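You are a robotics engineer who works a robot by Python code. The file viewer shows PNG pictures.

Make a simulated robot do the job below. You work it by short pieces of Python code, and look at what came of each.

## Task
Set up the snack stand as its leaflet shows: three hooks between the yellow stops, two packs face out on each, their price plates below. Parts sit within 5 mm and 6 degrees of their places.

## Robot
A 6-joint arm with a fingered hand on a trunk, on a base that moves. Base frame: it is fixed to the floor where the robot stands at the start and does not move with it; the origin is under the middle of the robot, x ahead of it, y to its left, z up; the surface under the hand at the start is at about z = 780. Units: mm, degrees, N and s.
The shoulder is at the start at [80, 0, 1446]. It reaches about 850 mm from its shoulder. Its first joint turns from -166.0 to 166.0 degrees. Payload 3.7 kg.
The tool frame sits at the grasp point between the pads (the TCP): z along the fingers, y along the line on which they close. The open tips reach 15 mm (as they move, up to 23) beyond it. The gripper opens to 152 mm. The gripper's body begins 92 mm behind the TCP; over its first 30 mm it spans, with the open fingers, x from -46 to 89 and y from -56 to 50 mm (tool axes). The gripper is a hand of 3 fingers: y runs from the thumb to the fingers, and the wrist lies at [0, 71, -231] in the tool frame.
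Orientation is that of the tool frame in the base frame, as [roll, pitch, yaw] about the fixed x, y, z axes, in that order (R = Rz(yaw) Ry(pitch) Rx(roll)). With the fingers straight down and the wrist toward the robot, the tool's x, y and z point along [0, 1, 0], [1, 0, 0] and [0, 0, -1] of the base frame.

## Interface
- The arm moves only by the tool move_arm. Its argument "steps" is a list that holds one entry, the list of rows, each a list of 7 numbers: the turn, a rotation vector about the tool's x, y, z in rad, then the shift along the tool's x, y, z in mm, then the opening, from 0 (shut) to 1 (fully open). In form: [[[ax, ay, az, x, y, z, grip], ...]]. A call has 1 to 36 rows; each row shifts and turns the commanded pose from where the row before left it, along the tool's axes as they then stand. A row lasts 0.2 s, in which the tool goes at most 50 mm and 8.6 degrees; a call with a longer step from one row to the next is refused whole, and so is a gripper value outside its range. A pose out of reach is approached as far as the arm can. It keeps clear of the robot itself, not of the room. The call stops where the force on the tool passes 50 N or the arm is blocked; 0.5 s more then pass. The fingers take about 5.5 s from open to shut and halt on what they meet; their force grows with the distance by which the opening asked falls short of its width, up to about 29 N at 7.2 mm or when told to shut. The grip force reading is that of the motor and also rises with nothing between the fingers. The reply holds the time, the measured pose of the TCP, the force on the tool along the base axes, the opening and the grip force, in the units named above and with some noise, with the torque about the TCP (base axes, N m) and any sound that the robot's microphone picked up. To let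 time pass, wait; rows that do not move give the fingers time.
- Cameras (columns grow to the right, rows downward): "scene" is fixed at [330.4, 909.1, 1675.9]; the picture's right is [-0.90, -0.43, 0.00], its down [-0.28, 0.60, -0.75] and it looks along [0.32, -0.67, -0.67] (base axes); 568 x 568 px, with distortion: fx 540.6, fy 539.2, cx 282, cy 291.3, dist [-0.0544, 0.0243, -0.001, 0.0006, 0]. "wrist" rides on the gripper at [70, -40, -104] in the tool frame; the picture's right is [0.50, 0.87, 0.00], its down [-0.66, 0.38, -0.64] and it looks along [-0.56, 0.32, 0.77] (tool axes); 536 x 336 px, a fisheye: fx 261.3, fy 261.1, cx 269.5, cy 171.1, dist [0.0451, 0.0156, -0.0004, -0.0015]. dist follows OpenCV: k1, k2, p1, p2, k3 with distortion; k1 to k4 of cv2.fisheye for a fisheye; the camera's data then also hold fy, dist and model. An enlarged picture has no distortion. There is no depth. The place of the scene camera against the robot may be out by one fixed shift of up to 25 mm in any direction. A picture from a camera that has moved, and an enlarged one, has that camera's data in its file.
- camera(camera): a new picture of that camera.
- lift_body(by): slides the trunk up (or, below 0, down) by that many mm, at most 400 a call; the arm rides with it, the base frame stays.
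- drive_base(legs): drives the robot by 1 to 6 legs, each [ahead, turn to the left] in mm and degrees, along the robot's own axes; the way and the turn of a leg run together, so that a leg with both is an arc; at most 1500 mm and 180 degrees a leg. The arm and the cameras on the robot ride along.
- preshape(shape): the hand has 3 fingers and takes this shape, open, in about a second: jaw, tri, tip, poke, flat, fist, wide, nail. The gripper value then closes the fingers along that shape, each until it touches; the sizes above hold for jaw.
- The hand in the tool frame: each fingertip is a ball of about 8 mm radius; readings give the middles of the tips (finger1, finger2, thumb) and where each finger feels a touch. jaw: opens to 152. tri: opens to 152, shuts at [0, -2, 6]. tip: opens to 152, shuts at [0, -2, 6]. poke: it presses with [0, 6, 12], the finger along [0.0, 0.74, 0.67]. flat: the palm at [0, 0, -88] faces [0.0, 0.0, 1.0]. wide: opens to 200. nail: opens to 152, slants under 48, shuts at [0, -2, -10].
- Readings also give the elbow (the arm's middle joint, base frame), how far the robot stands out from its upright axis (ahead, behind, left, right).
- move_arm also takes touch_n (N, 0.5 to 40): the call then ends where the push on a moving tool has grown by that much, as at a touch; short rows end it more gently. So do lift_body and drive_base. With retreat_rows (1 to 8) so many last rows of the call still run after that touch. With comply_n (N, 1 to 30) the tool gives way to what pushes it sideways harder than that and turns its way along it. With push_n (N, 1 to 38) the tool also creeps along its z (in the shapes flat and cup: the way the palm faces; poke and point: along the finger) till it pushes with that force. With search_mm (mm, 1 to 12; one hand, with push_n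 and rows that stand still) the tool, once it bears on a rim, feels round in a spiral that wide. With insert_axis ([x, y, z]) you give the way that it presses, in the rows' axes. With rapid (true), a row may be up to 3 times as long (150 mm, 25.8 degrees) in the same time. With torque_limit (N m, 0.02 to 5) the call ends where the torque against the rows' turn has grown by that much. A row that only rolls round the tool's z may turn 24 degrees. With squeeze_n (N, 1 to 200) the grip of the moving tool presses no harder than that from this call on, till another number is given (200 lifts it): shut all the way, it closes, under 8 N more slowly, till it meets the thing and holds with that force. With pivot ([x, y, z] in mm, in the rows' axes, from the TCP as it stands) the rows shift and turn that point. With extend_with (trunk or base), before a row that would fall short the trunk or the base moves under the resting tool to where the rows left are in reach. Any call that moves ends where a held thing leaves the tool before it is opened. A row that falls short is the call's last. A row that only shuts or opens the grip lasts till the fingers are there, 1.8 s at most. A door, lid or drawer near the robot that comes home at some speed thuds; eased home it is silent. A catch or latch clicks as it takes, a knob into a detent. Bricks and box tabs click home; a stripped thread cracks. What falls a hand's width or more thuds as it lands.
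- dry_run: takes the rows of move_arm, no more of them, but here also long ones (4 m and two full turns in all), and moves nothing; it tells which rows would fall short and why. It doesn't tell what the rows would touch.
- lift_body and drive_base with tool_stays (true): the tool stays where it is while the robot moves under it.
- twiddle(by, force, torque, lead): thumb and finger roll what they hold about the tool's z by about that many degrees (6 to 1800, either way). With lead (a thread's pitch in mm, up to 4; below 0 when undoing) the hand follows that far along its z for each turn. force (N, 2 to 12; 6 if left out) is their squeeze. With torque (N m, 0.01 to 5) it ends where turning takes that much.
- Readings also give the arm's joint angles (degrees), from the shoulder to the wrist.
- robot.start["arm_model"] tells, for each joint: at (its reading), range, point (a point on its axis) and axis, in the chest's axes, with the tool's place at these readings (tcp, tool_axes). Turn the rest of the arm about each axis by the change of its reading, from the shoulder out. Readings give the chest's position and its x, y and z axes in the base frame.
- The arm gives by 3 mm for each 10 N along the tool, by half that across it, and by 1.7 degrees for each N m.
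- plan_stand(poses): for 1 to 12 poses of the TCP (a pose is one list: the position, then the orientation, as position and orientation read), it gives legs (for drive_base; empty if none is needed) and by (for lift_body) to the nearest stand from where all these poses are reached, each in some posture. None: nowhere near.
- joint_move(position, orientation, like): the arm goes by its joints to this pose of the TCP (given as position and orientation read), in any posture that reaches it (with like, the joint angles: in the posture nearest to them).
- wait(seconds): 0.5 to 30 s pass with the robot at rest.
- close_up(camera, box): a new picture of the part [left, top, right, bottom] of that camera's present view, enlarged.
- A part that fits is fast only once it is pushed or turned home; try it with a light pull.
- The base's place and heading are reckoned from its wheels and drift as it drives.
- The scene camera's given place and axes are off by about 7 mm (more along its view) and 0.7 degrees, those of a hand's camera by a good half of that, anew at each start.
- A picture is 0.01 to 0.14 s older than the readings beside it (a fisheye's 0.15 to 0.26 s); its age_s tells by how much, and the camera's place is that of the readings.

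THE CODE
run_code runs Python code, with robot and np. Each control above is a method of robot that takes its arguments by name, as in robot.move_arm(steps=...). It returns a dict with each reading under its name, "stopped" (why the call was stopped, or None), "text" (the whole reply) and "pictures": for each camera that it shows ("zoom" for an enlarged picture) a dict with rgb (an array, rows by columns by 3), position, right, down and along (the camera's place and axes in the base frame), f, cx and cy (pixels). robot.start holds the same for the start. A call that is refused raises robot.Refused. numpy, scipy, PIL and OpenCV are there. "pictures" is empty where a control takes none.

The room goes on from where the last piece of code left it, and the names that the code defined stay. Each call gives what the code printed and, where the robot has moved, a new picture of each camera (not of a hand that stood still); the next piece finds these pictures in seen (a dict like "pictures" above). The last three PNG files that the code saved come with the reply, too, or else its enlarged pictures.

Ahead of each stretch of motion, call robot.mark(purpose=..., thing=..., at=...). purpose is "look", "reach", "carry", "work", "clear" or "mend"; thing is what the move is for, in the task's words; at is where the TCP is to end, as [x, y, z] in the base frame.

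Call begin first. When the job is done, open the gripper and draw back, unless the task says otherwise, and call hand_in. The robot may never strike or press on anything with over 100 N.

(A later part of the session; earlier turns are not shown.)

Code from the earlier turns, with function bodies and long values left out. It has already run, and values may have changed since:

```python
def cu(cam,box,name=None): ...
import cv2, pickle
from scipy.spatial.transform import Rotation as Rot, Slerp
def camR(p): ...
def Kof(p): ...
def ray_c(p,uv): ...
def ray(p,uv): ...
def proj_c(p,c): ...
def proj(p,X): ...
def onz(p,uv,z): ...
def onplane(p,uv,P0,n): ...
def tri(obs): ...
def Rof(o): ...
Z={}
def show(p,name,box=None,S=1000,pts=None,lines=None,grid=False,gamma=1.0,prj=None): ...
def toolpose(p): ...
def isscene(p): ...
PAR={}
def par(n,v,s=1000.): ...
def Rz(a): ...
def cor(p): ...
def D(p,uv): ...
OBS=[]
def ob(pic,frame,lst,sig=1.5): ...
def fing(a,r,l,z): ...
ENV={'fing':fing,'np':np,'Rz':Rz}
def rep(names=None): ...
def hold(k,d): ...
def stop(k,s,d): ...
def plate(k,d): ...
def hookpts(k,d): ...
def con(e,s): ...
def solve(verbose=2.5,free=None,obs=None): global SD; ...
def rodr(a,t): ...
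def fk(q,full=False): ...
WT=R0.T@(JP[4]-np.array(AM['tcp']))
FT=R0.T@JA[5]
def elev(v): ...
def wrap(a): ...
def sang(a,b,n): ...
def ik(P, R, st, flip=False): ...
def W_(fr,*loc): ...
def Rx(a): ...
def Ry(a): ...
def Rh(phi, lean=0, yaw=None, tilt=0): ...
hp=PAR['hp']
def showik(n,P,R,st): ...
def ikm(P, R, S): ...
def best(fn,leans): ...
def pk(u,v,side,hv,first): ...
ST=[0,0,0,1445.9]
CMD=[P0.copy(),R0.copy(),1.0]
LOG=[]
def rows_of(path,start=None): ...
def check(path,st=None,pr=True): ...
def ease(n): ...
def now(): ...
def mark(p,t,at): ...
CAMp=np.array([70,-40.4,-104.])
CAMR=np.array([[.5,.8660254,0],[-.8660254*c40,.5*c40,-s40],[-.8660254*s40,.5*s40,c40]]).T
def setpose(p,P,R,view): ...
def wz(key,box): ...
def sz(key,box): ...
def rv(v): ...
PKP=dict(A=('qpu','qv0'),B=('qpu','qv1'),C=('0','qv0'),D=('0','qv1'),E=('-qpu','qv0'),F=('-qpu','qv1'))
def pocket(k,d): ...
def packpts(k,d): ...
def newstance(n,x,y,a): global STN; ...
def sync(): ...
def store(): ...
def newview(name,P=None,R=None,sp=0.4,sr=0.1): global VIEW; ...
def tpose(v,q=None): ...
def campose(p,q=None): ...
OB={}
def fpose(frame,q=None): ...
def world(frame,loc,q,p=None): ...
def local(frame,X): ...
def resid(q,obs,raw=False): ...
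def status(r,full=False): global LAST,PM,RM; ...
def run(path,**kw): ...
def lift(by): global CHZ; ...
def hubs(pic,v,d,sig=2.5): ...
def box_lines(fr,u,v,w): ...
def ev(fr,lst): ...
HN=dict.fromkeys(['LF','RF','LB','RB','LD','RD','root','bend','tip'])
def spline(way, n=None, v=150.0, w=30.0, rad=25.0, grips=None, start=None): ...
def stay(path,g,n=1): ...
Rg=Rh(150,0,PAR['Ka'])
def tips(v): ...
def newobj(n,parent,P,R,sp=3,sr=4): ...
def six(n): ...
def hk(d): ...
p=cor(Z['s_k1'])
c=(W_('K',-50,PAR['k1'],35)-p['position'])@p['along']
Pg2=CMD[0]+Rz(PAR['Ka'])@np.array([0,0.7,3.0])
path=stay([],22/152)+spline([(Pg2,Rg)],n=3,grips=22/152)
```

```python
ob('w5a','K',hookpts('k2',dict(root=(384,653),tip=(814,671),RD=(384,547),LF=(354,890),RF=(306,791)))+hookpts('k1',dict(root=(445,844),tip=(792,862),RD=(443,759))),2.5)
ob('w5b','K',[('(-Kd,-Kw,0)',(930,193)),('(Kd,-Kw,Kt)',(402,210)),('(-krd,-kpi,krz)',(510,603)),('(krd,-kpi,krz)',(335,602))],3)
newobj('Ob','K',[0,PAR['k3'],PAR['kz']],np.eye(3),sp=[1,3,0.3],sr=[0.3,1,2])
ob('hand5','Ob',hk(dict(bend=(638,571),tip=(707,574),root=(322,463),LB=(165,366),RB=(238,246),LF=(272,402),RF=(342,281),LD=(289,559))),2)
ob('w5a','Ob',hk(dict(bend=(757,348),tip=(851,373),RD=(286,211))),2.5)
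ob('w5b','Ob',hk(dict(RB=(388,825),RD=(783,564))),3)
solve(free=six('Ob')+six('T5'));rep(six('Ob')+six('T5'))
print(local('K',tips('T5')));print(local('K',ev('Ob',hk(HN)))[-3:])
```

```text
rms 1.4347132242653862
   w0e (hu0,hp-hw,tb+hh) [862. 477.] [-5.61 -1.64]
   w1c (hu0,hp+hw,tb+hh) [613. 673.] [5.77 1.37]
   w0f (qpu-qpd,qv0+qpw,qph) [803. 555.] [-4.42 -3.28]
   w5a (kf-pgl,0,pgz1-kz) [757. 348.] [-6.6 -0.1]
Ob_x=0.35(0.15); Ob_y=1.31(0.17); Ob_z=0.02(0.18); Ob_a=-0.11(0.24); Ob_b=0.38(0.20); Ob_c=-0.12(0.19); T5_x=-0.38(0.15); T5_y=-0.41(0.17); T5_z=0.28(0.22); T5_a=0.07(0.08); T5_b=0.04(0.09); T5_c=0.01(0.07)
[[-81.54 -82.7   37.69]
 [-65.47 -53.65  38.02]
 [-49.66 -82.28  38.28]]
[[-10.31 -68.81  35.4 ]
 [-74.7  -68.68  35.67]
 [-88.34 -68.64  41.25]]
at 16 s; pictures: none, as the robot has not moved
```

```python
def gray(p): return cv2.GaussianBlur(cv2.cvtColor(p['rgb'],cv2.COLOR_RGB2GRAY).astype(np.float32),(0,0),0.8)
def match(pa,pb,uv,guess,h=14,s=22):
    A,B=gray(pa),gray(pb);k=A.shape[1]/1000.; u=np.array(uv)*k; g=np.array(guess)*k
    if min(g)<3 or max(g)>A.shape[1]-3: return g/k,0
    T=cv2.getRectSubPix(A,(2*h+1,2*h+1),tuple(map(float,u))); Wn=cv2.getRectSubPix(B,(2*(h+s)+1,)*2,tuple(map(float,g)))
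    C=cv2.matchTemplate(Wn,T,cv2.TM_CCOEFF_NORMED); j,i=np.unravel_index(C.argmax(),C.shape)
    if not(0<i<2*s and 0<j<2*s): return g/k,0
    dx=0.5*(C[j,i-1]-C[j,i+1])/(C[j,i-1]-2*C[j,i]+C[j,i+1]);dy=0.5*(C[j-1,i]-C[j+1,i])/(C[j-1,i]-2*C[j,i]+C[j+1,i])
    return (g+[i+dx-s,j+dy-s])/k,C[j,i]
def track(a,b,fmap,thr=0.9,h=14,s=22):
    n=0;m=0
    for pic,fr,e,c,uv,sg in list(OBS):
        if pic==a and fr in fmap:
            X=world(fmap[fr],eval(c,ENV,PAR),PAR); g=proj(cor(Z[b]),X)[0]*1000/Z[b]['rgb'].shape[1]
            u,sc=match(Z[a],Z[b],uv,g,h,s);m+=1
            if sc>thr: OBS.append((b,fmap[fr],e,c,u,sg));n+=1
    print('tracked',n,'of',m,a,b)
def sub(*pics): return [o for o in OBS if o[0] in pics]
Pg2=CMD[0]+np.array([0,0.6,-1.9])
mark('mend','first hook',Pg2)
r=run(spline([(Pg2,Rg)],n=4,grips=15/152))
newview('T6',sp=3)
wz('w6a',[120,85,340,290]);wz('w6b',[60,45,215,200]);sz('hand6',[200,365,295,460])
track('w5a','w6a',dict(K='K',Ob='Ob'));track('w5b','w6b',dict(K='K',Ob='Ob'))
solve(free=six('T6'),obs=sub('w6a','w6b'));rep(six('T6'));print(local('K',tips('T6')))
for a,b in(('hand4','hand5'),('hand4','hand6')): print([match(Z[a],Z[b],u,u,h=20)[0]-u for u in np.array([(474,112),(620,372)])])
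show(Z['w6a'],'a.png',gamma=0.8)
```

```text
rows 4 margin 25.8 qend [ -45.   32.   64.  -39.  -89. -102.] maxdq 0.2 maxstep 0.7 mm 0.0 deg
time_s: 17.1 | position: [637.4, 390.1, 820.7] | orientation: [-179.9, 0.1, -115.5] | force: [-0.7, -0.4, 0.9] | wrist_torque: [-0.02, 0.0, 0.03] | grip_width: 15.1 | grasp_force: 0.1 | fingertips: [[16.7, 10.4, 6.6], [-16.2, 8.7, 6.3], [-0.2, -16.1, 6.0]] | joint angles: [-44.8, 32.4, 0.0, 64.0, -39.3, -88.4, -101.8] | trunk travel left (down, up): [-687.0, 153.0] | stopped in row 4: the held thing left the tool; the commanded pose is now the measured one
  cmd [637.85 391.04 821.89] fk err [ 0.09  0.41 -1.16] [ 0.06 -0.07  0.09] read err [-0.45 -0.94 -1.19] [ 0.05 -0.13 -0.36]
STOPPED stopped in row 4: the held thing left the tool; the commanded pose is now the measured one
tracked 8 of 11 w5a w6a
tracked 6 of 6 w5b w6b
rms 2.6849698125079136
   w6a (kf,-kw,-kh) [283.86 209.05] [0.65 7.13]
T6_x=-0.38(0.17); T6_y=-1.21(0.19); T6_z=2.08(0.25); T6_a=0.04(0.08); T6_b=0.05(0.09); T6_c=-0.02(0.07)
[[-82.78 -82.08  36.52]
 [-64.89 -54.41  36.88]
 [-51.38 -80.65  37.14]]
[array([ -3.63, -26.29]), array([ -5.32, -24.13])]
[array([ -3.46, -15.82]), array([ -3.3 , -12.24])]
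at 17 s; pictures: scene, wrist, a.png
```

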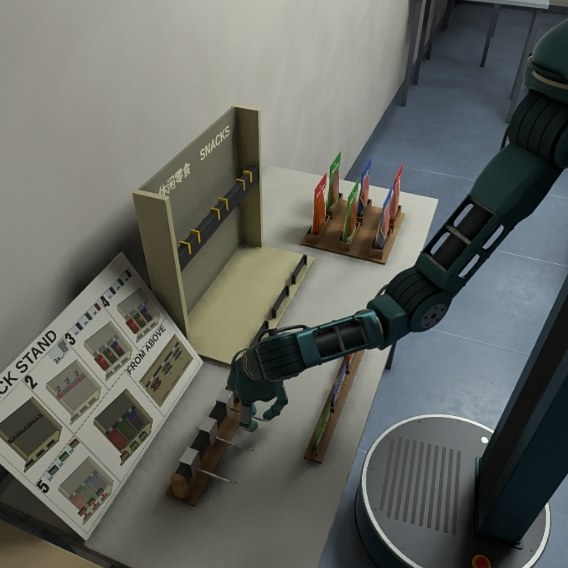

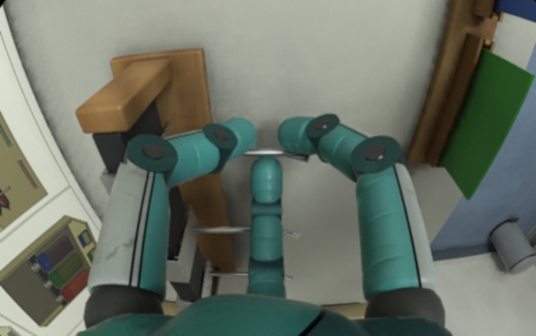

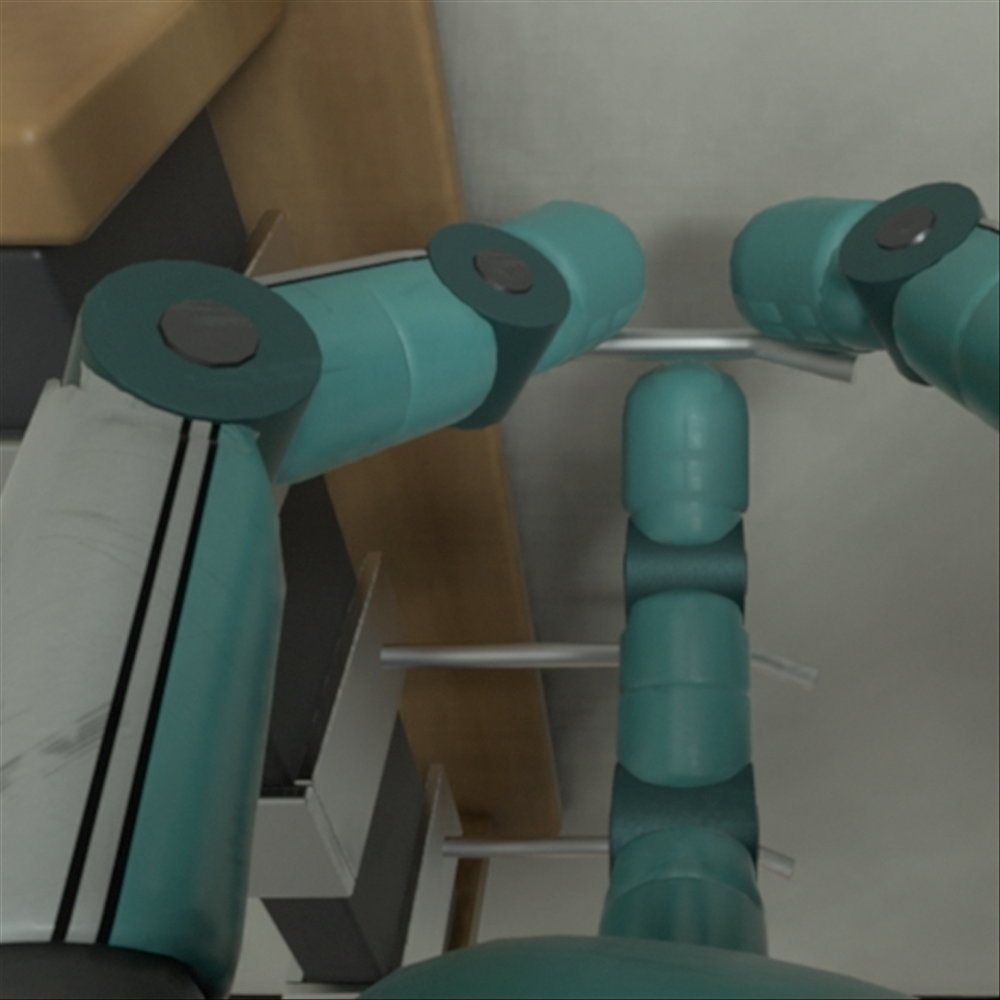

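```python
def setcmd(P,R=None):
    CMD[0]=np.array(P,float)
    if R is not None: CMD[1]=R.copy()
    store()
setcmd(tpose('T6')[0]-[0,0,0.7],Rg)
mark('reach','first hook',CMD[0])
r=run(stay([],0,1),squeeze_n=15)
newview('T7',sp=1)
show(wz('w7a',[120,85,340,290]),'a.png',gamma=0.8);show(sz('hand7',[200,365,295,460]),'b.png',gamma=0.6)
```

```text
rows 1 margin 26.0 qend [ -45.   32.   65.  -39.  -89. -102.] maxdq 0 maxstep 0.0 mm 0.0 deg
time_s: 18.6 | position: [638.0, 393.0, 817.4] | orientation: [180.0, 0.0, -115.5] | force: [-0.5, 4.1, -1.1] | mean force: [-0.24, 0.84, 0.01] | wrist_torque: [0.03, 0.0, 0.0] | grip_width: 0.9 | grasp_force: 12.3 | fingertips: [[5.0, 2.2, 5.0], [-4.5, 2.0, 5.1], [0.1, -6.9, 5.6]] | touch: [-, [-4.1, 2.0, 0.2], -] | joint angles: [-44.9, 32.4, 0.0, 63.4, -39.3, -88.1, -101.4] | trunk travel left (down, up): [-687.0, 153.0]
  cmd [637.56 390.24 822.12] fk err [-0.7   1.29 -4.2 ] [-0.02  0.02  0.08] read err [ 0.44  2.76 -4.72] [ 0.    0.   -0.36]
at 19 s; pictures: scene, wrist, a.png, b.png
```

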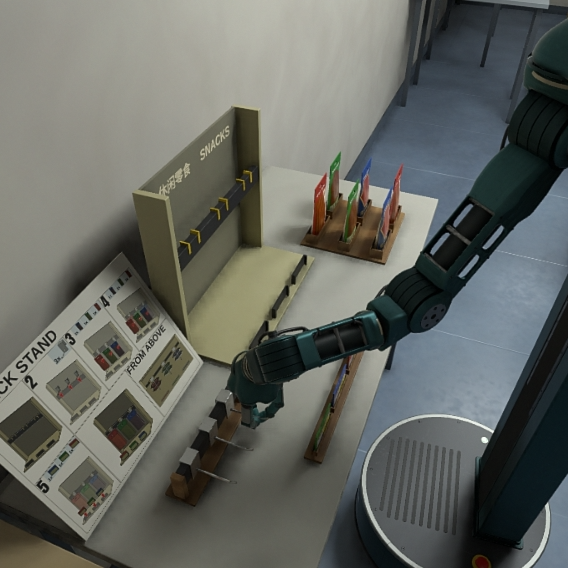

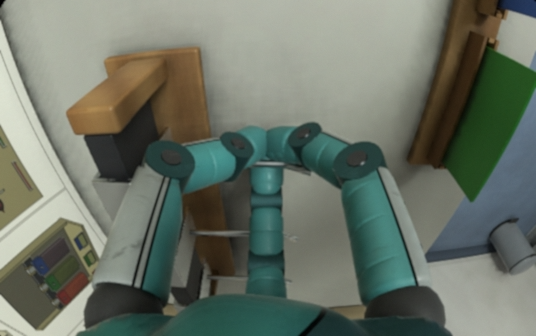

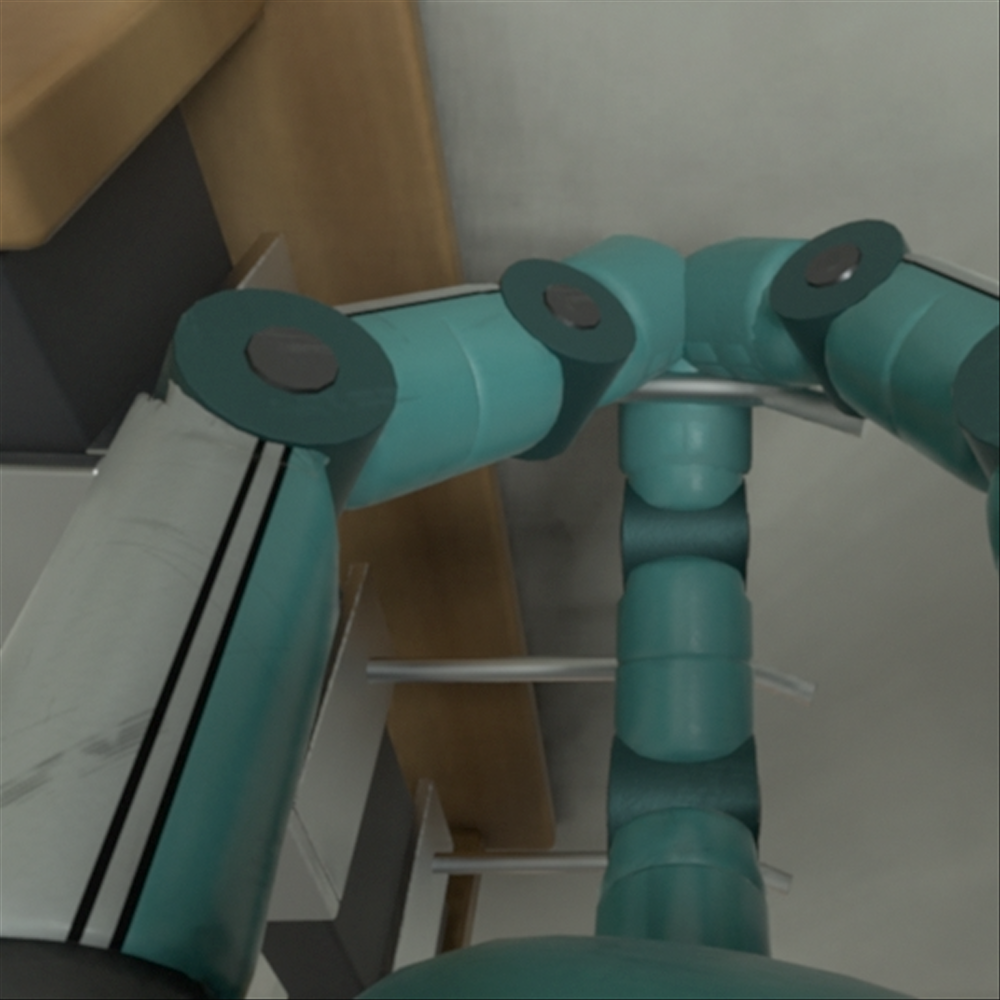

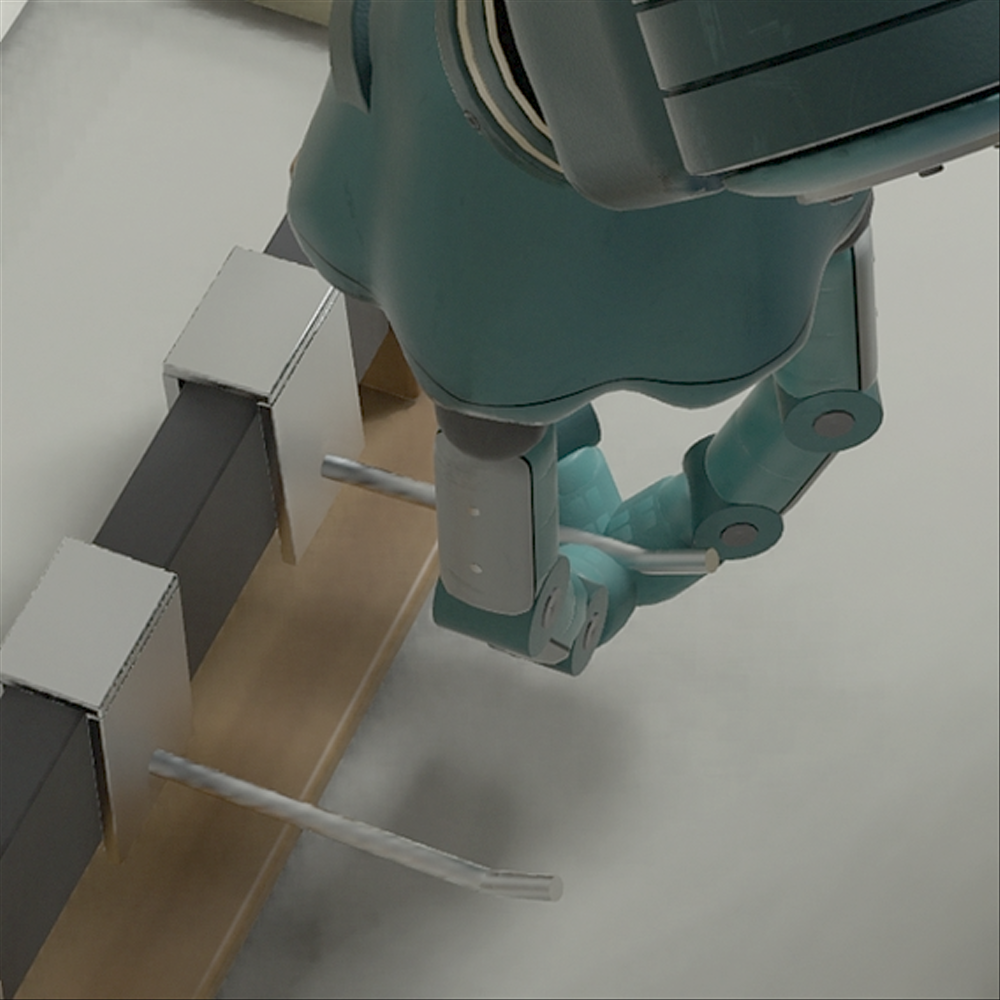

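```python
def handspheres(g):
    r=g*76+8; S=[];N=[]
    for a,nm in((30,'f1'),(150,'f2'),(-90,'th')):
        if nm=='th': pip=(np.interp(r,[8,22,50,84],[47.5,54.2,63.5,69.3]),np.interp(r,[8,22,84],[-40,-40.5,-48]));dip=(np.interp(r,[8,22,50,84],[21.5,33.5,56.5,81.4]),np.interp(r,[8,22,84],[-11,-12.4,-15.2]))
        else: pip=(np.interp(r,[8,22,50,84],[46,52.9,63,69.4]),np.interp(r,[8,22,84],[-39.5,-40,-48]));dip=(np.interp(r,[8,22,50,84],[26.5,39.2,61.5,80.7]),np.interp(r,[8,22,84],[-5.7,-7.6,-15.2]))
        J=np.array([(r,6),dip,pip,(46,-92)]);rad=[8,8.5,9.5,10]
        for i in range(3):
            for t in np.linspace(0,1,[5,7,9][i]):
                x=J[i]*(1-t)+J[i+1]*t; S.append([*fing(a,x[0],0,x[1]),rad[i]*(1-t)+rad[i+1]*t]);N.append(nm+str(i))
    for z in(-100,-115,-130):
        for a in range(0,360,15): S.append([*fing(a,40,0,z),10]);N.append('body')
    S.append([71,-40,-110,19]);N.append('cam');S.append([55,-32,-125,12]);N.append('cam')
    for t in (0,30,60,90): S.append([*(WT+FT*t),42 if t<50 else 36]);N.append('neck')
    return np.array(S),N
def boxes():
    q=PAR;B={'panel':('S',(q['bu'],q['bu']+6),(-q['pw'],q['pw']),(0,q['ph'])),'rail':('S',(q['ru0'],q['ru1']),(-q['pw'],q['pw']),(q['rzb'],q['rz'])),'base':('S',(0,q['pu1']),(-q['Wd'],q['Wd']),(0,q['tb'])),
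     'postL':('S',(q['pu0'],q['pu1']),(q['pw'],q['Wd']),(0,q['ph'])),'postR':('S',(q['pu0'],q['pu1']),(-q['Wd'],-q['pw']),(0,q['ph'])),'table':('S',(-260,300),(-700,800),(-40,0)),
     'krail':('K',(-7.1,7.1),(-105,105),(30,q['krz'])),'kpostL':('K',(-12,12),(105,116),(0,69)),'kpostR':('K',(-12,12),(-116,-105),(0,69)),'prack':('P',(-6,6),(-150,150),(0,24))}
    for k,c in(('L',q['hp']),('M',0),('R',-q['hp'])):
        B['stop'+k+'l']=('S',(q['su'],q['sub']),(c+18.5,c+22.8),(q['szb'],q['szt']));B['stop'+k+'r']=('S',(q['su'],q['sub']),(c-22.8,c-18.5),(q['szb'],q['szt']))
        B['holder'+k]=('S',(q['hu0'],q['hu1']),(c-44.4,c+44.4),(0,42))
    B.update(PARTS);return B
PARTS={}
def addhook(n,fr,u,v,z): PARTS[n]=(fr,(u-10.6,u+10.6),(v-14.9,v+14.9),(z-47,z));PARTS[n+'peg']=(fr,(u-75,u-10),(v-2.1,v+2.1),(z-39,z-34.8));PARTS[n+'tip']=(fr,(u-89,u-75),(v-2.1,v+2.1),(z-38,z-30))
def delpart(n):
    for k in [k for k in PARTS if k.startswith(n)]: del PARTS[k]
for k in('k1','k2'): addhook(k,'K',0.2,PAR[k],PAR['kz'])
addhook('k3','K',0.5,-68.3,PAR['kz'])
for k in('pr','pb','pg'): PARTS[k]=('P',(-1.5,1.5),(PAR[k+'_v']-41,PAR[k+'_v']+41),(0,PAR['plh']))
def packuv(k): return eval(PKP[k][0],ENV,PAR)+PAR[k+'_u'],eval(PKP[k][1],ENV,PAR)+PAR[k+'_v']
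def addpack(n,fr,u,v,z): PARTS[n]=(fr,(u-1,u+1),(v-48,v+48),(z-40,z));PARTS[n+'belly']=(fr,(u-12,u+12),(v-46,v+46),(z-167,z-50))
for k in PKP: addpack('pack'+k,'Q',*packuv(k),PAR['qh'])
def clear(path,extra=None,top=6,lim=25):
    res={};B=boxes();FP={f:fpose(f) for f in 'SKPQ'}
    pp=[(CMD[0],CMD[1],path[0][2])]+list(path) if len(path)>1 else list(path);dense=[(len(path)-1,)+tuple(pp[-1])]
    for i in range(len(pp)-1):
        n=int(max(1,np.linalg.norm(pp[i+1][0]-pp[i][0])//5))
        for t in np.arange(n)/n: dense.append((i,pp[i][0]*(1-t)+pp[i+1][0]*t,pp[i][1]*(1-t)+pp[i+1][1]*t,pp[i+1][2]))
    HS={}
    for i,P,R,g in dense:
        if g not in HS:
            S,N=handspheres(g)
            if extra is not None: S=np.vstack([S,extra]);N=N+['held']*len(extra)
            HS[g]=S,N
        S,N=HS[g];X=P+S[:,:3]@R.T
        for n,(f,u,v,w) in B.items():
            Y=(X-FP[f][0])@FP[f][1];lo=np.array([u[0],v[0],w[0]]);hi=np.array([u[1],v[1],w[1]]);e=np.maximum(lo-Y,Y-hi)
            d=np.linalg.norm(np.maximum(e,0),axis=1)+np.minimum(e.max(1),0)-S[:,3];j=d.argmin()
            if n not in res or d[j]<res[n][0]: res[n]=(d[j],N[j],i)
    print('  clear:',', '.join(f'{n}:{d:.1f}({w}@{i})' for n,(d,w,i) in sorted(res.items(),key=lambda x:x[1][0])[:top] if d<lim))
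def G(w): return w/152.
def saddle_tcp(fr,u,v,z,R,depth=6):
    # ball-plane centre 5 mm behind the saddle's middle
    return W_(fr,u+4.85,v,z-depth-1)-R[:,2]*6
Rk=Rh(120,2,PAR['Ka'],tilt=5);Pk=saddle_tcp('K',0.5,-68.3,PAR['kz'],Rk)
showik('grasp',Pk,Rk,ST);clear([(Pk,Rk,G(44))]);clear([(Pk,Rk,G(30))])
ruc=(PAR['ru0']+PAR['ru1'])/2
for t in(7,9,11):
  for up in (30,15,10):
    Rp=Rh(120,2,tilt=t);Pp=saddle_tcp('S',ruc,-PAR['hp'],PAR['rz']+2.6+up,Rp);print(t,up,end='');clear([(Pp,Rp,G(30))])
clear([(Pp,Rp,G(42))])
```

```text
grasp    [707. 400. 851.] [-40.  50.  35. -40. -93. -72.] 596 margin 22
  clear: kpostR:4.4(th0@0), krail:5.1(f20@0), k3:6.3(f20@0), k2:15.4(f20@0), k3peg:17.2(f10@0)
  clear: k3:-0.5(f10@0), krail:1.6(f20@0), kpostR:6.4(th0@0), k2:16.7(f20@0), k3peg:17.8(f10@0)
7 30  clear: panel:3.8(body@0), postR:7.0(th1@0), stopRr:12.5(th0@0), stopRl:13.7(f20@0), rail:17.3(f10@0)
7 15  clear: stopRr:0.5(th0@0), stopRl:1.1(f20@0), panel:3.8(body@0), rail:5.4(f10@0), postR:7.0(th1@0)
7 10  clear: stopRl:-0.7(f20@0), stopRr:-0.6(th0@0), rail:3.2(th0@0), panel:3.8(body@0), postR:7.0(th1@0)
9 30  clear: postR:7.0(th1@0), panel:7.7(body@0), stopRr:12.8(th0@0), stopRl:14.1(f20@0), rail:16.5(f10@0)
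9 15  clear: stopRr:0.7(th0@0), stopRl:1.3(f20@0), rail:4.9(f10@0), postR:7.0(th1@0), panel:7.7(body@0)
9 10  clear: stopRl:-0.8(f20@0), stopRr:-0.6(th0@0), rail:3.0(f10@0), postR:7.0(th1@0), panel:7.7(body@0)
11 30  clear: postR:7.0(th1@0), panel:11.6(body@0), stopRr:13.2(th0@0), stopRl:14.4(f20@0), rail:15.7(f10@0)
11 15  clear: stopRr:0.8(th0@0), stopRl:1.4(f20@0), rail:4.3(f10@0), postR:7.0(th1@0), panel:11.6(body@0)
11 10  clear: stopRl:-0.8(f20@0), stopRr:-0.6(th0@0), rail:2.7(f10@0), postR:7.0(th1@0), panel:11.6(body@0)
  clear: stopRl:2.5(f20@0), stopRr:2.6(th0@0), postR:5.2(th1@0), rail:6.3(th0@0), panel:11.6(body@0)
at 19 s; pictures: none, as the robot has not moved
```

```python
mark('mend','first hook',Pk)
Pa=CMD[0].copy()
path=stay([],G(22))+spline([(Pa+[-3,0,64],Rg),(Pk+[0,0,36],Rk),(Pk,Rk)],v=110,w=30,rad=[28,25],grips=lambda s:G(22) if s<25 else G(42))
clear(path)
r=run(path)
newview('T8',sp=1.5)
pts=np.vstack([ev('K',hookpts(k,HN)) for k in('k1','k2')]+[ev('Ob',hk(HN)),tips('T8')])
show(cor(wz('w8a',[150,50,400,290])),'a.png',gamma=0.8,pts=pts);show(cor(sz('hand8',[180,350,275,445])),'b.png',gamma=0.6,pts=pts)
```

```text
clear: k3tip:3.9(f10@2), k3peg:3.9(th0@0), krail:4.6(f20@12), kpostR:4.7(th0@12), k3:5.4(f20@12), k2:15.7(f20@12)
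rows 13 margin 14.4 qend [-40.  50.  35. -40. -93. -72.] maxdq 7.3 maxstep 21.2 mm 6.0 deg
time_s: 22.2 | position: [707.4, 401.2, 848.9] | orientation: [-179.2, 5.5, -145.4] | force: [0.4, 1.1, 0.1] | wrist_torque: [0.0, -0.01, -0.02] | grip_width: 40.9 | grasp_force: 0.0 | fingertips: [[25.4, 15.4, 5.8], [-25.6, 15.5, 6.5], [0.0, -28.8, 5.4]] | joint angles: [-40.2, 51.2, 0.0, 33.0, -40.5, -91.4, -71.1] | trunk travel left (down, up): [-687.0, 153.0]
  cmd [707.21 400.47 850.87] fk err [ 0.88  2.18 -0.94] [ 0.12 -0.15  0.04] read err [ 0.19  0.73 -1.97] [ 0.08 -0.16 -0.39]
at 22 s; pictures: scene, wrist, a.png, b.png
```

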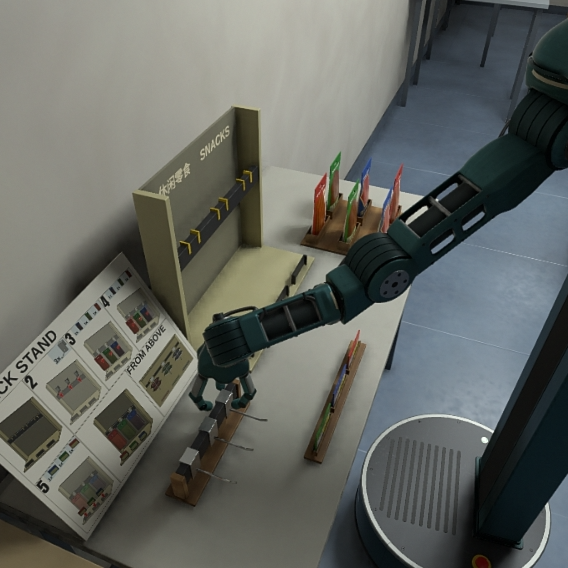

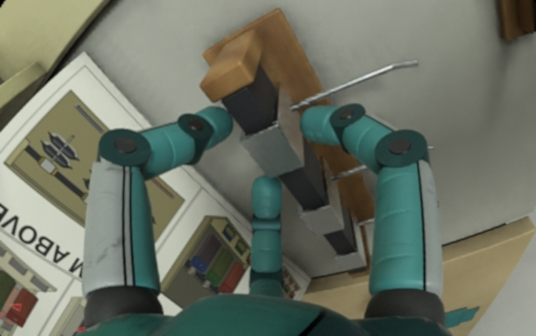

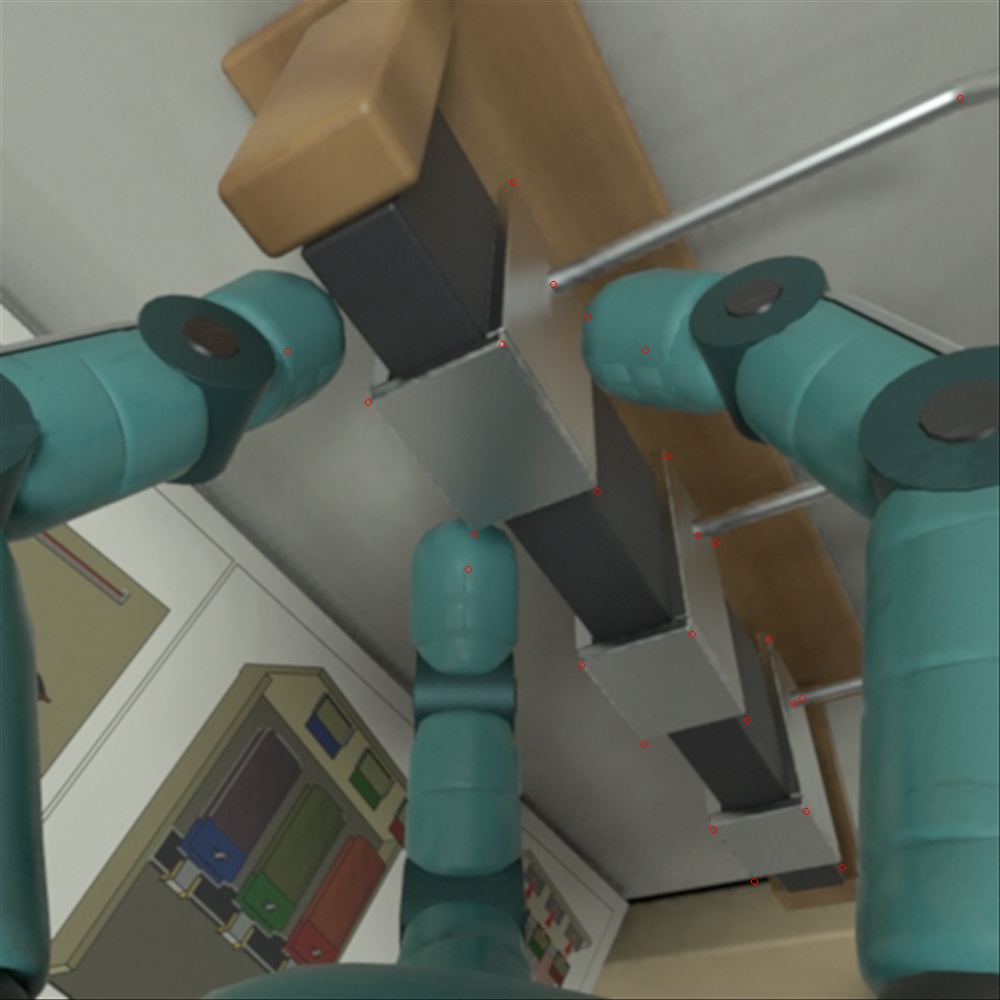

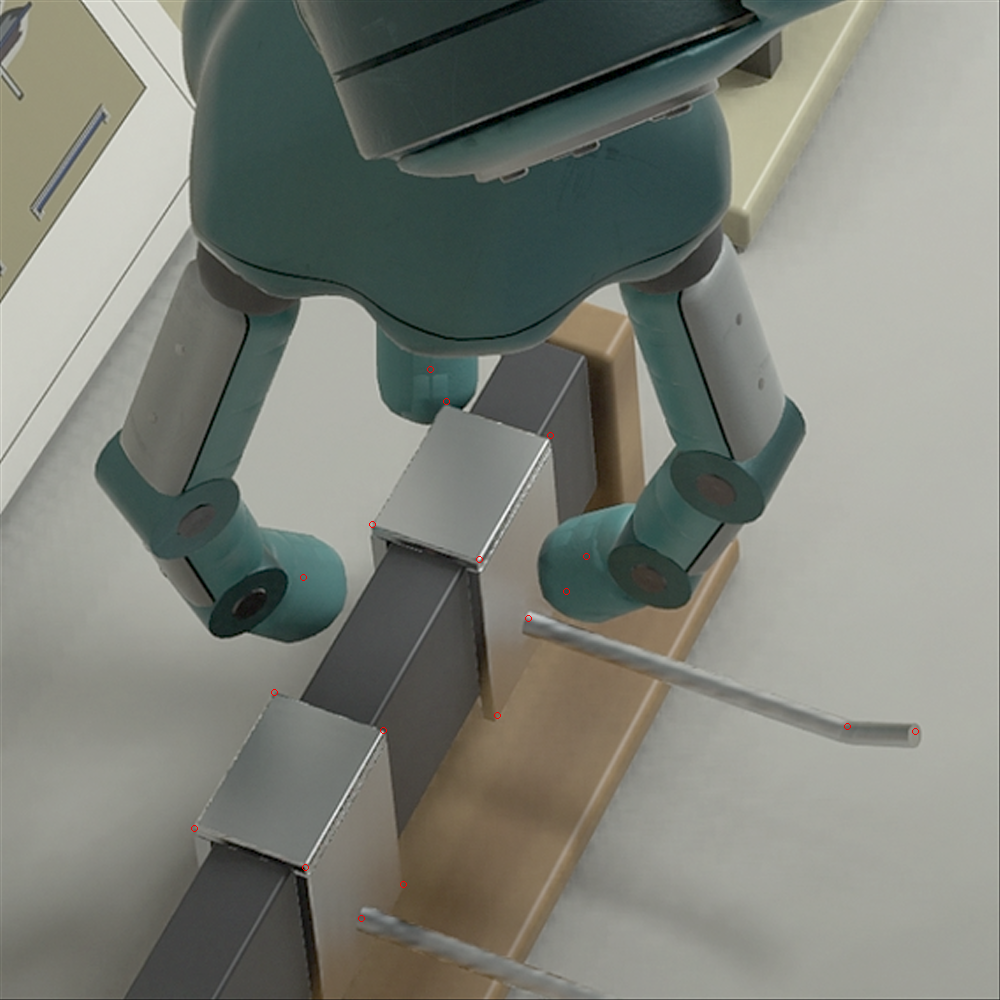

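```python
ob('w8a','K',hookpts('k2',dict(RB=(577,656),RF=(687,626),LB=(641,739),LF=(744,714),root=(696,531)))+hookpts('k1',dict(RB=(709,822),RF=(802,803),LF=(839,862),root=(793,700))),2.5)
ob('w8a','K',[('(Kd,-Kw,Kt)',(219,63)),('(-krd,-kpi,krz)',(391,205)),('(krd,-kpi,krz)',(299,251))],3)
newobj('Oc','K',[0,PAR['k3'],PAR['kz']],np.eye(3),sp=[1,3,0.3],sr=[0.3,1,2])
ob('w8a','Oc',hk(dict(RB=(369,397),RF=(503,341),LF=(597,487),root=(552,283),bend=(959,96))),2.5)
ob('hand8','Oc',hk(dict(RB=(445,405),RF=(551,440),LB=(371,528),LF=(479,565),root=(527,622),bend=(847,733),tip=(914,735),LD=(496,721))),2)
solve(free=six('Oc')+six('T8'),obs=sub('w8a','hand8'));rep(six('Oc')+six('T8'))
print(local('K',tips('T8')))
mark('reach','first hook',CMD[0])
r=run(stay([],0,1),squeeze_n=10)
newview('T9',sp=1.5)
show(cor(wz('w9a',[150,50,400,290])),'a.png',gamma=0.8);show(cor(sz('hand9',[180,350,275,445])),'b.png',gamma=0.6)
```

```text
rms 1.393000456680251
Oc_x=0.10(0.15); Oc_y=2.16(0.17); Oc_z=-0.05(0.20); Oc_a=0.02(0.25); Oc_b=0.36(0.26); Oc_c=-0.12(0.23); T8_x=-0.44(0.15); T8_y=0.53(0.24); T8_z=1.29(0.29); T8_a=0.03(0.09); T8_b=-0.04(0.10); T8_c=-0.00(0.08)
[[-24.64 -67.1   64.12]
 [ 19.29 -41.51  68.2 ]
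 [ 19.33 -92.68  67.5 ]]
rows 1 margin 22.4 qend [-40.  50.  35. -40. -93. -72.] maxdq 0 maxstep 0.0 mm 0.0 deg
time_s: 23.4 | position: [707.8, 401.1, 849.1] | orientation: [-179.2, 5.5, -145.4] | force: [0.8, 0.4, 0.0] | mean force: [-0.14, -0.14, 0.28] | wrist_torque: [-0.03, 0.02, -0.02] | grip_width: 25.2 | grasp_force: 7.2 | fingertips: [[19.1, 10.8, 6.9], [-18.1, 10.7, 6.5], [-0.3, -19.6, 5.7]] | touch: [[15.1, 8.7, 7.1], [-11.9, 11.9, 4.4], [2.8, -15.9, 6.2]] | joint angles: [-40.2, 51.2, 0.0, 33.1, -40.6, -91.5, -71.1] | trunk travel left (down, up): [-687.0, 153.0]
  cmd [707.21 400.47 850.87] fk err [ 1.29  2.   -0.34] [ 0.07 -0.25 -0.02] read err [ 0.59  0.63 -1.77] [ 0.08 -0.16 -0.39]
at 23 s; pictures: scene, wrist, a.png, b.png
```

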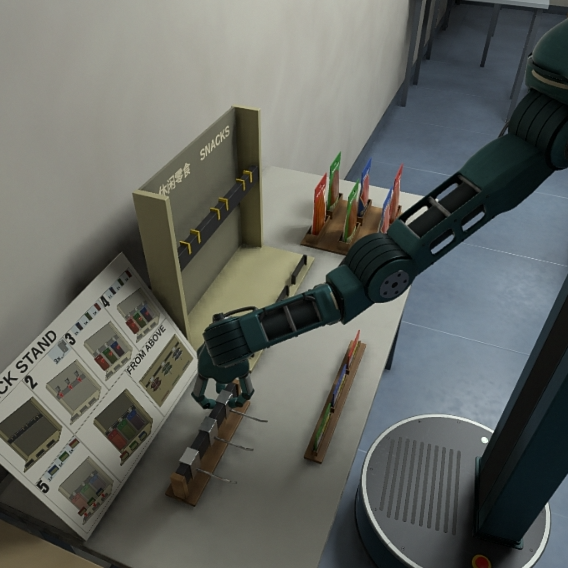

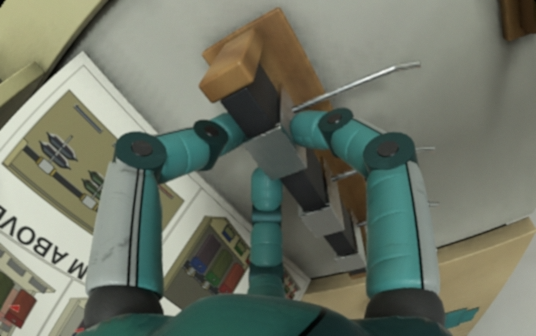

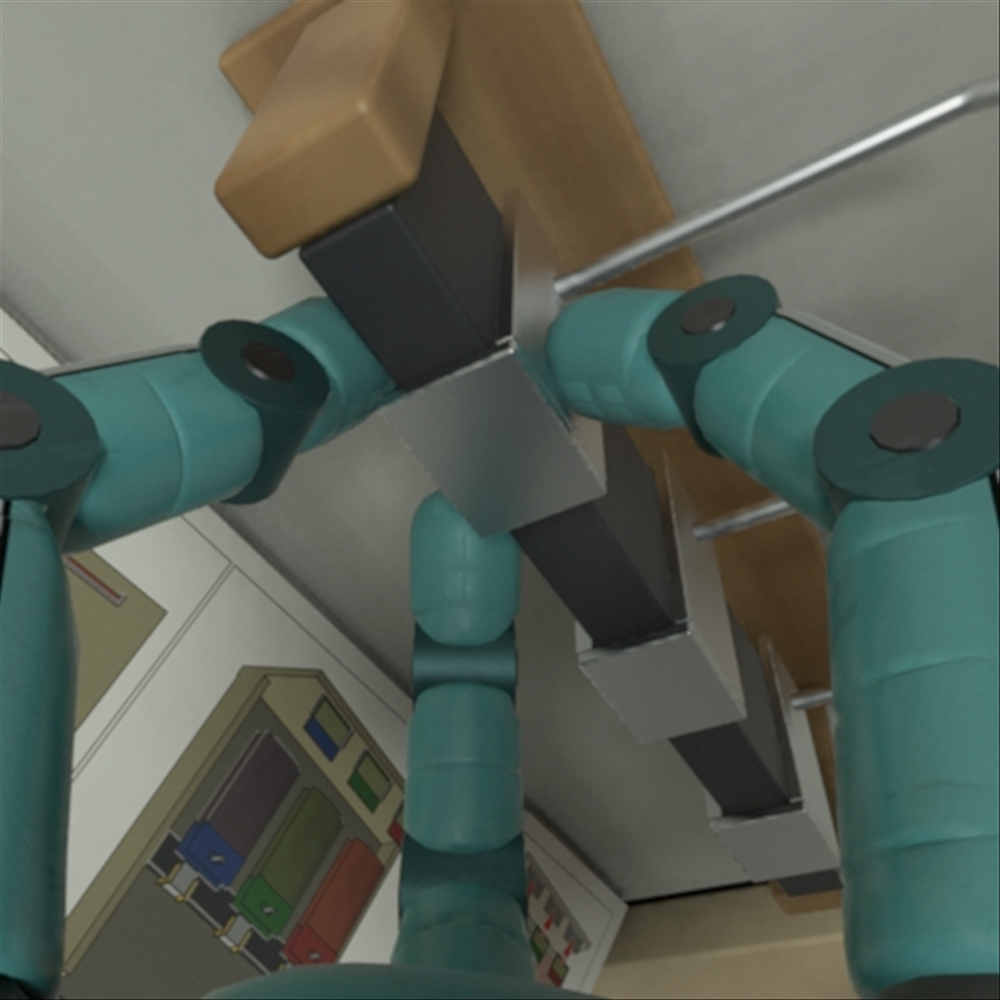

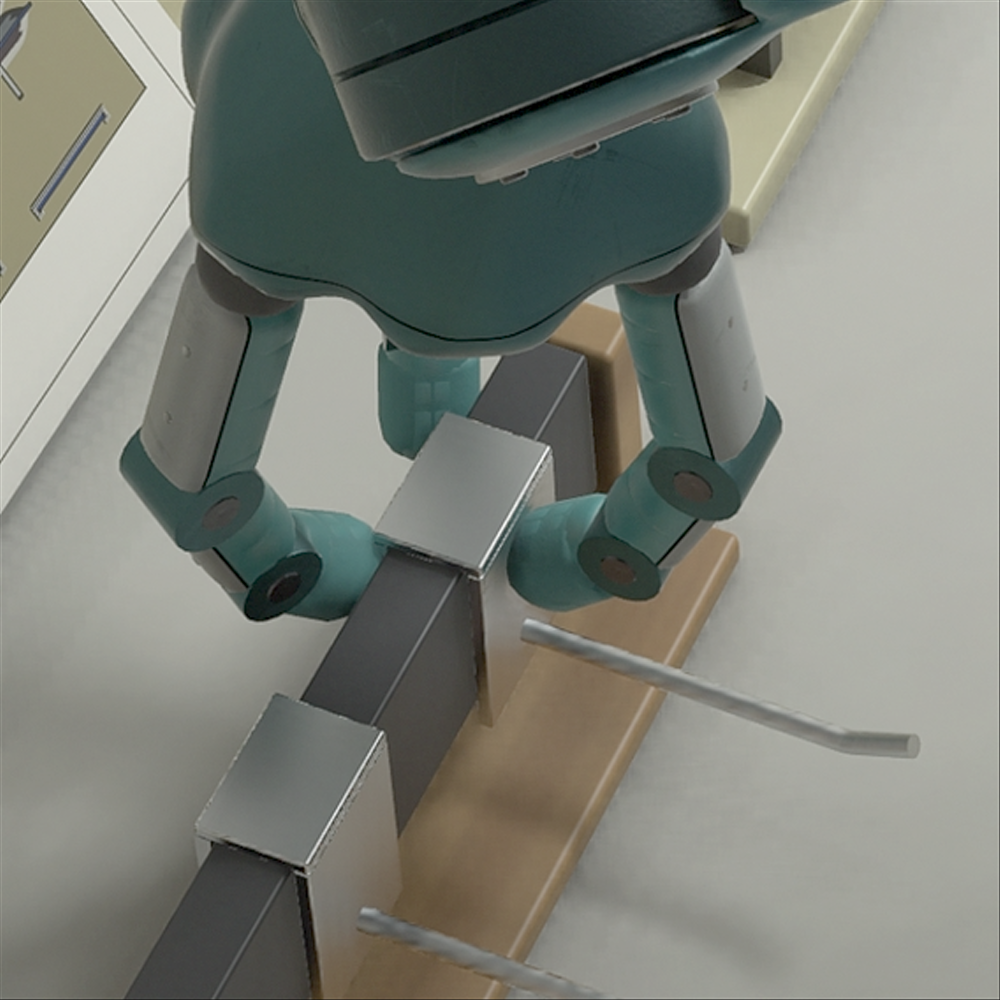

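```python
delpart('k3')
Rp=Rh(120,2,tilt=8);Pp=saddle_tcp('S',ruc,-PAR['hp'],PAR['rz']+2.6+13,Rp)
mark('carry','first hook',Pp)
r=run(spline([(CMD[0]+[0,0,30],CMD[1])],n=5))
newview('T10',sp=1.5)
show(cor(wz('w10a',[190,35,440,275])),'a.png',gamma=0.8);show(cor(sz('hand10',[180,340,275,435])),'b.png',gamma=0.6)
wz('w10b',[150,50,400,290])
print([match(Z['w9a'],Z['w10b'],u,u,h=12) for u in np.array([(513,348),(607,493),(485,536),(965,98)])])
```

```text
rows 5 margin 16.2 qend [-40.  49.  45. -41. -99. -78.] maxdq 2.8 maxstep 8.9 mm 0.0 deg
time_s: 24.9 | position: [707.9, 401.1, 879.6] | orientation: [-179.2, 5.4, -145.4] | force: [-1.6, -0.8, -0.9] | wrist_torque: [-0.02, 0.03, -0.04] | grip_width: 26.1 | grasp_force: 10.1 | fingertips: [[20.8, 11.5, 7.2], [-15.7, 9.5, 5.6], [0.1, -19.4, 4.8]] | touch: [[16.3, 9.0, 7.3], [-10.1, 12.5, 5.7], [1.9, -13.4, 5.2]] | joint angles: [-40.2, 49.3, 0.0, 43.5, -41.0, -98.1, -76.8] | trunk travel left (down, up): [-687.0, 153.0]
  cmd [707.21 400.47 880.87] fk err [ 0.43  1.45 -1.26] [-0.04 -0.06 -0.02] read err [ 0.69  0.63 -1.27] [ 0.02 -0.07 -0.39]
[(array([518.11, 347.08]), np.float32(0.89368516)), (array([624.77, 487.91]), np.float32(0.94667965)), (array([487.23, 523.9 ]), np.float32(0.96154773)), (array([948.07,  66.06]), np.float32(0.9761994))]
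at 25 s; pictures: scene, wrist, a.png, b.png
```

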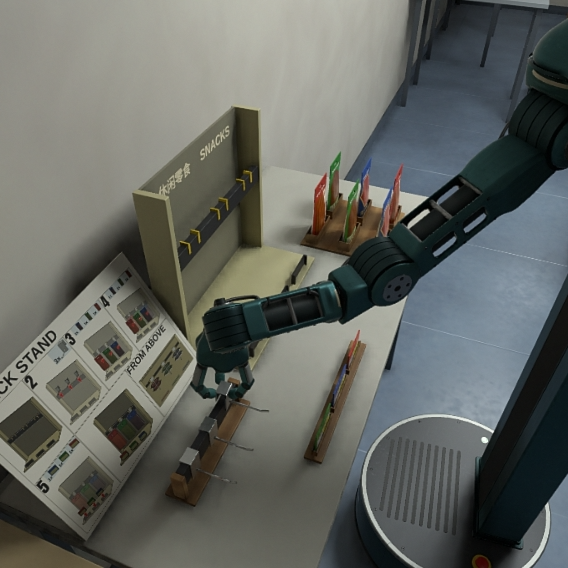

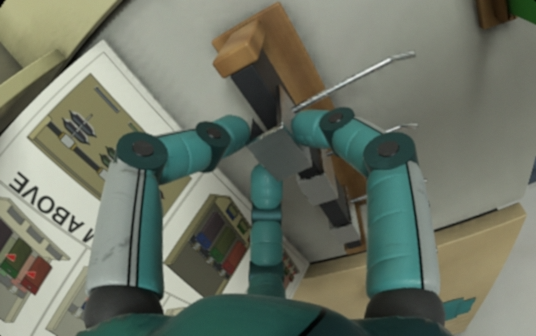

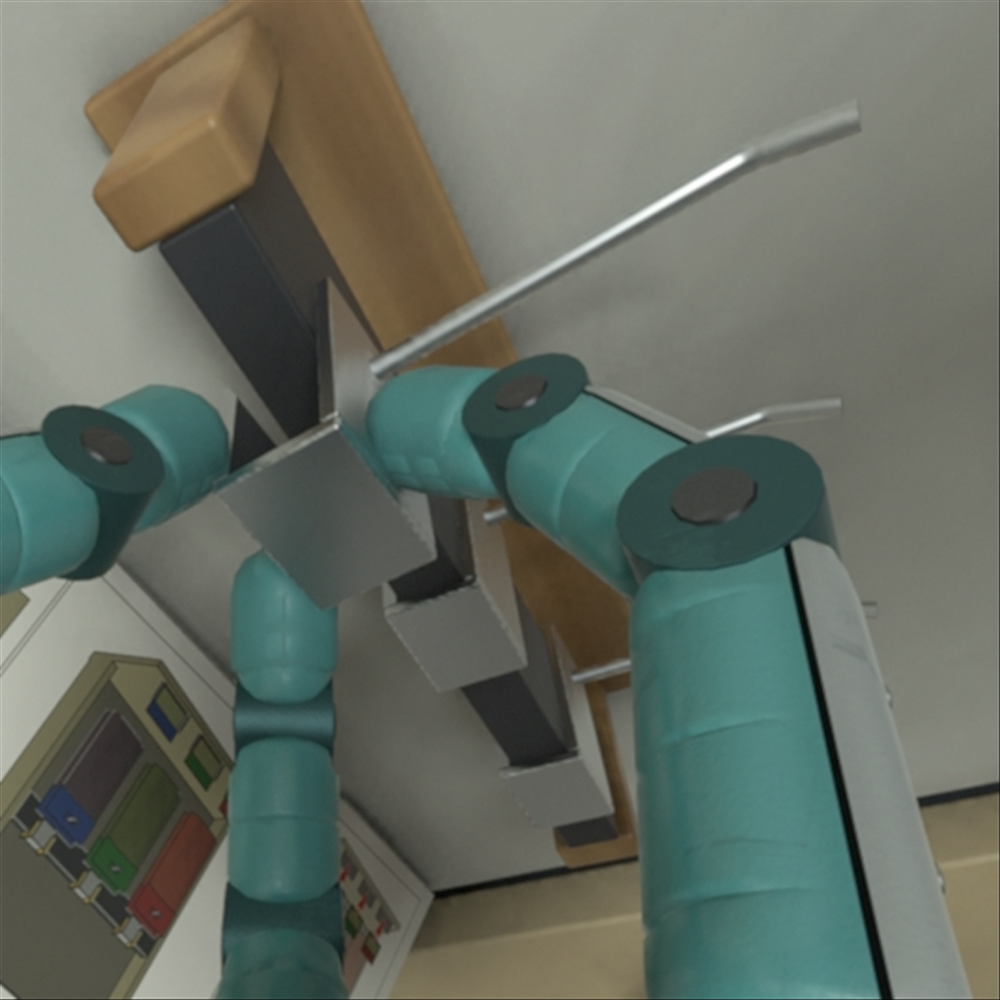

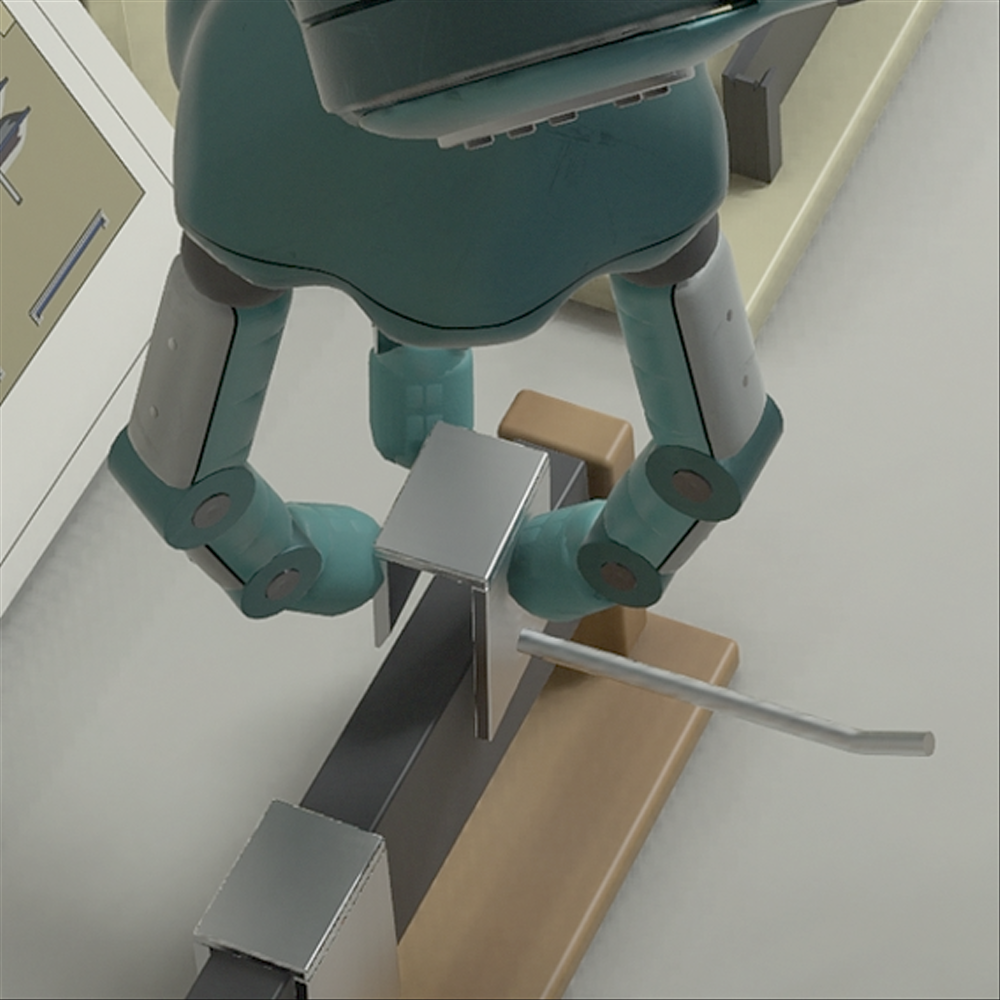

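```python
def relpose(a,b):
    Pa,Ra=fpose(a);Pb,Rb=fpose(b);return Ra.T@(Pb-Pa),Ra.T@Rb
def prel(a,b):
    P,R=relpose(a,b);print(b,'in',a,P,'rpy',Rot.from_matrix(R).as_euler('xyz',degrees=True))
ob('w10a','K',hookpts('k2',dict(RB=(386,617),RF=(481,586),LB=(438,692),LF=(525,667),bend=(764,414),tip=(841,405)))+hookpts('k1',dict(RB=(498,773),RF=(577,756),LF=(612,815),root=(573,678),tip=(877,609))),2.5)
ob('w10a','K',[('(Kd,-Kw,Kt)',(81,107)),('(-krd,-kpi,krz)',(231,207)),('(krd,-kpi,krz)',(157,245))],3)
P,R=relpose('T8','Oc');newobj('Od','T10',P,R)
ob('w10a','Od',hk(dict(RB=(215,492),RF=(337,426),LF=(436,558),LB=(324,610),root=(374,369),bend=(748,160),tip=(857,115),RD=(329,277))),2.5)
ob('hand10','Od',hk(dict(RB=(440,421),RF=(549,453),LB=(374,544),LF=(485,581),root=(523,640),bend=(857,740),tip=(929,744),LD=(490,740))),2)
solve(free=six('Od')+six('T10'),obs=sub('w10a','hand10'));rep(six('Od')+six('T10'));prel('K','Od');print(local('Od',tips('T10')))
```

```text
rms 1.79226104555933
Od_x=-2.79(0.18); Od_y=1.98(0.24); Od_z=1.50(0.34); Od_a=-0.26(0.39); Od_b=-3.34(0.22); Od_c=3.97(0.21); T10_x=-1.22(0.16); T10_y=0.56(0.24); T10_z=-0.15(0.31); T10_a=0.05(0.09); T10_b=0.03(0.09); T10_c=0.04(0.08)
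Od in K [ -3.45 -65.84 102.26] rpy [-0.29 -2.92  3.9 ]
[[-16.56  -1.07  -9.63]
 [ 16.99  13.15  -6.25]
 [ 15.54 -19.77  -6.66]]
at 25 s; pictures: none, as the robot has not moved
```

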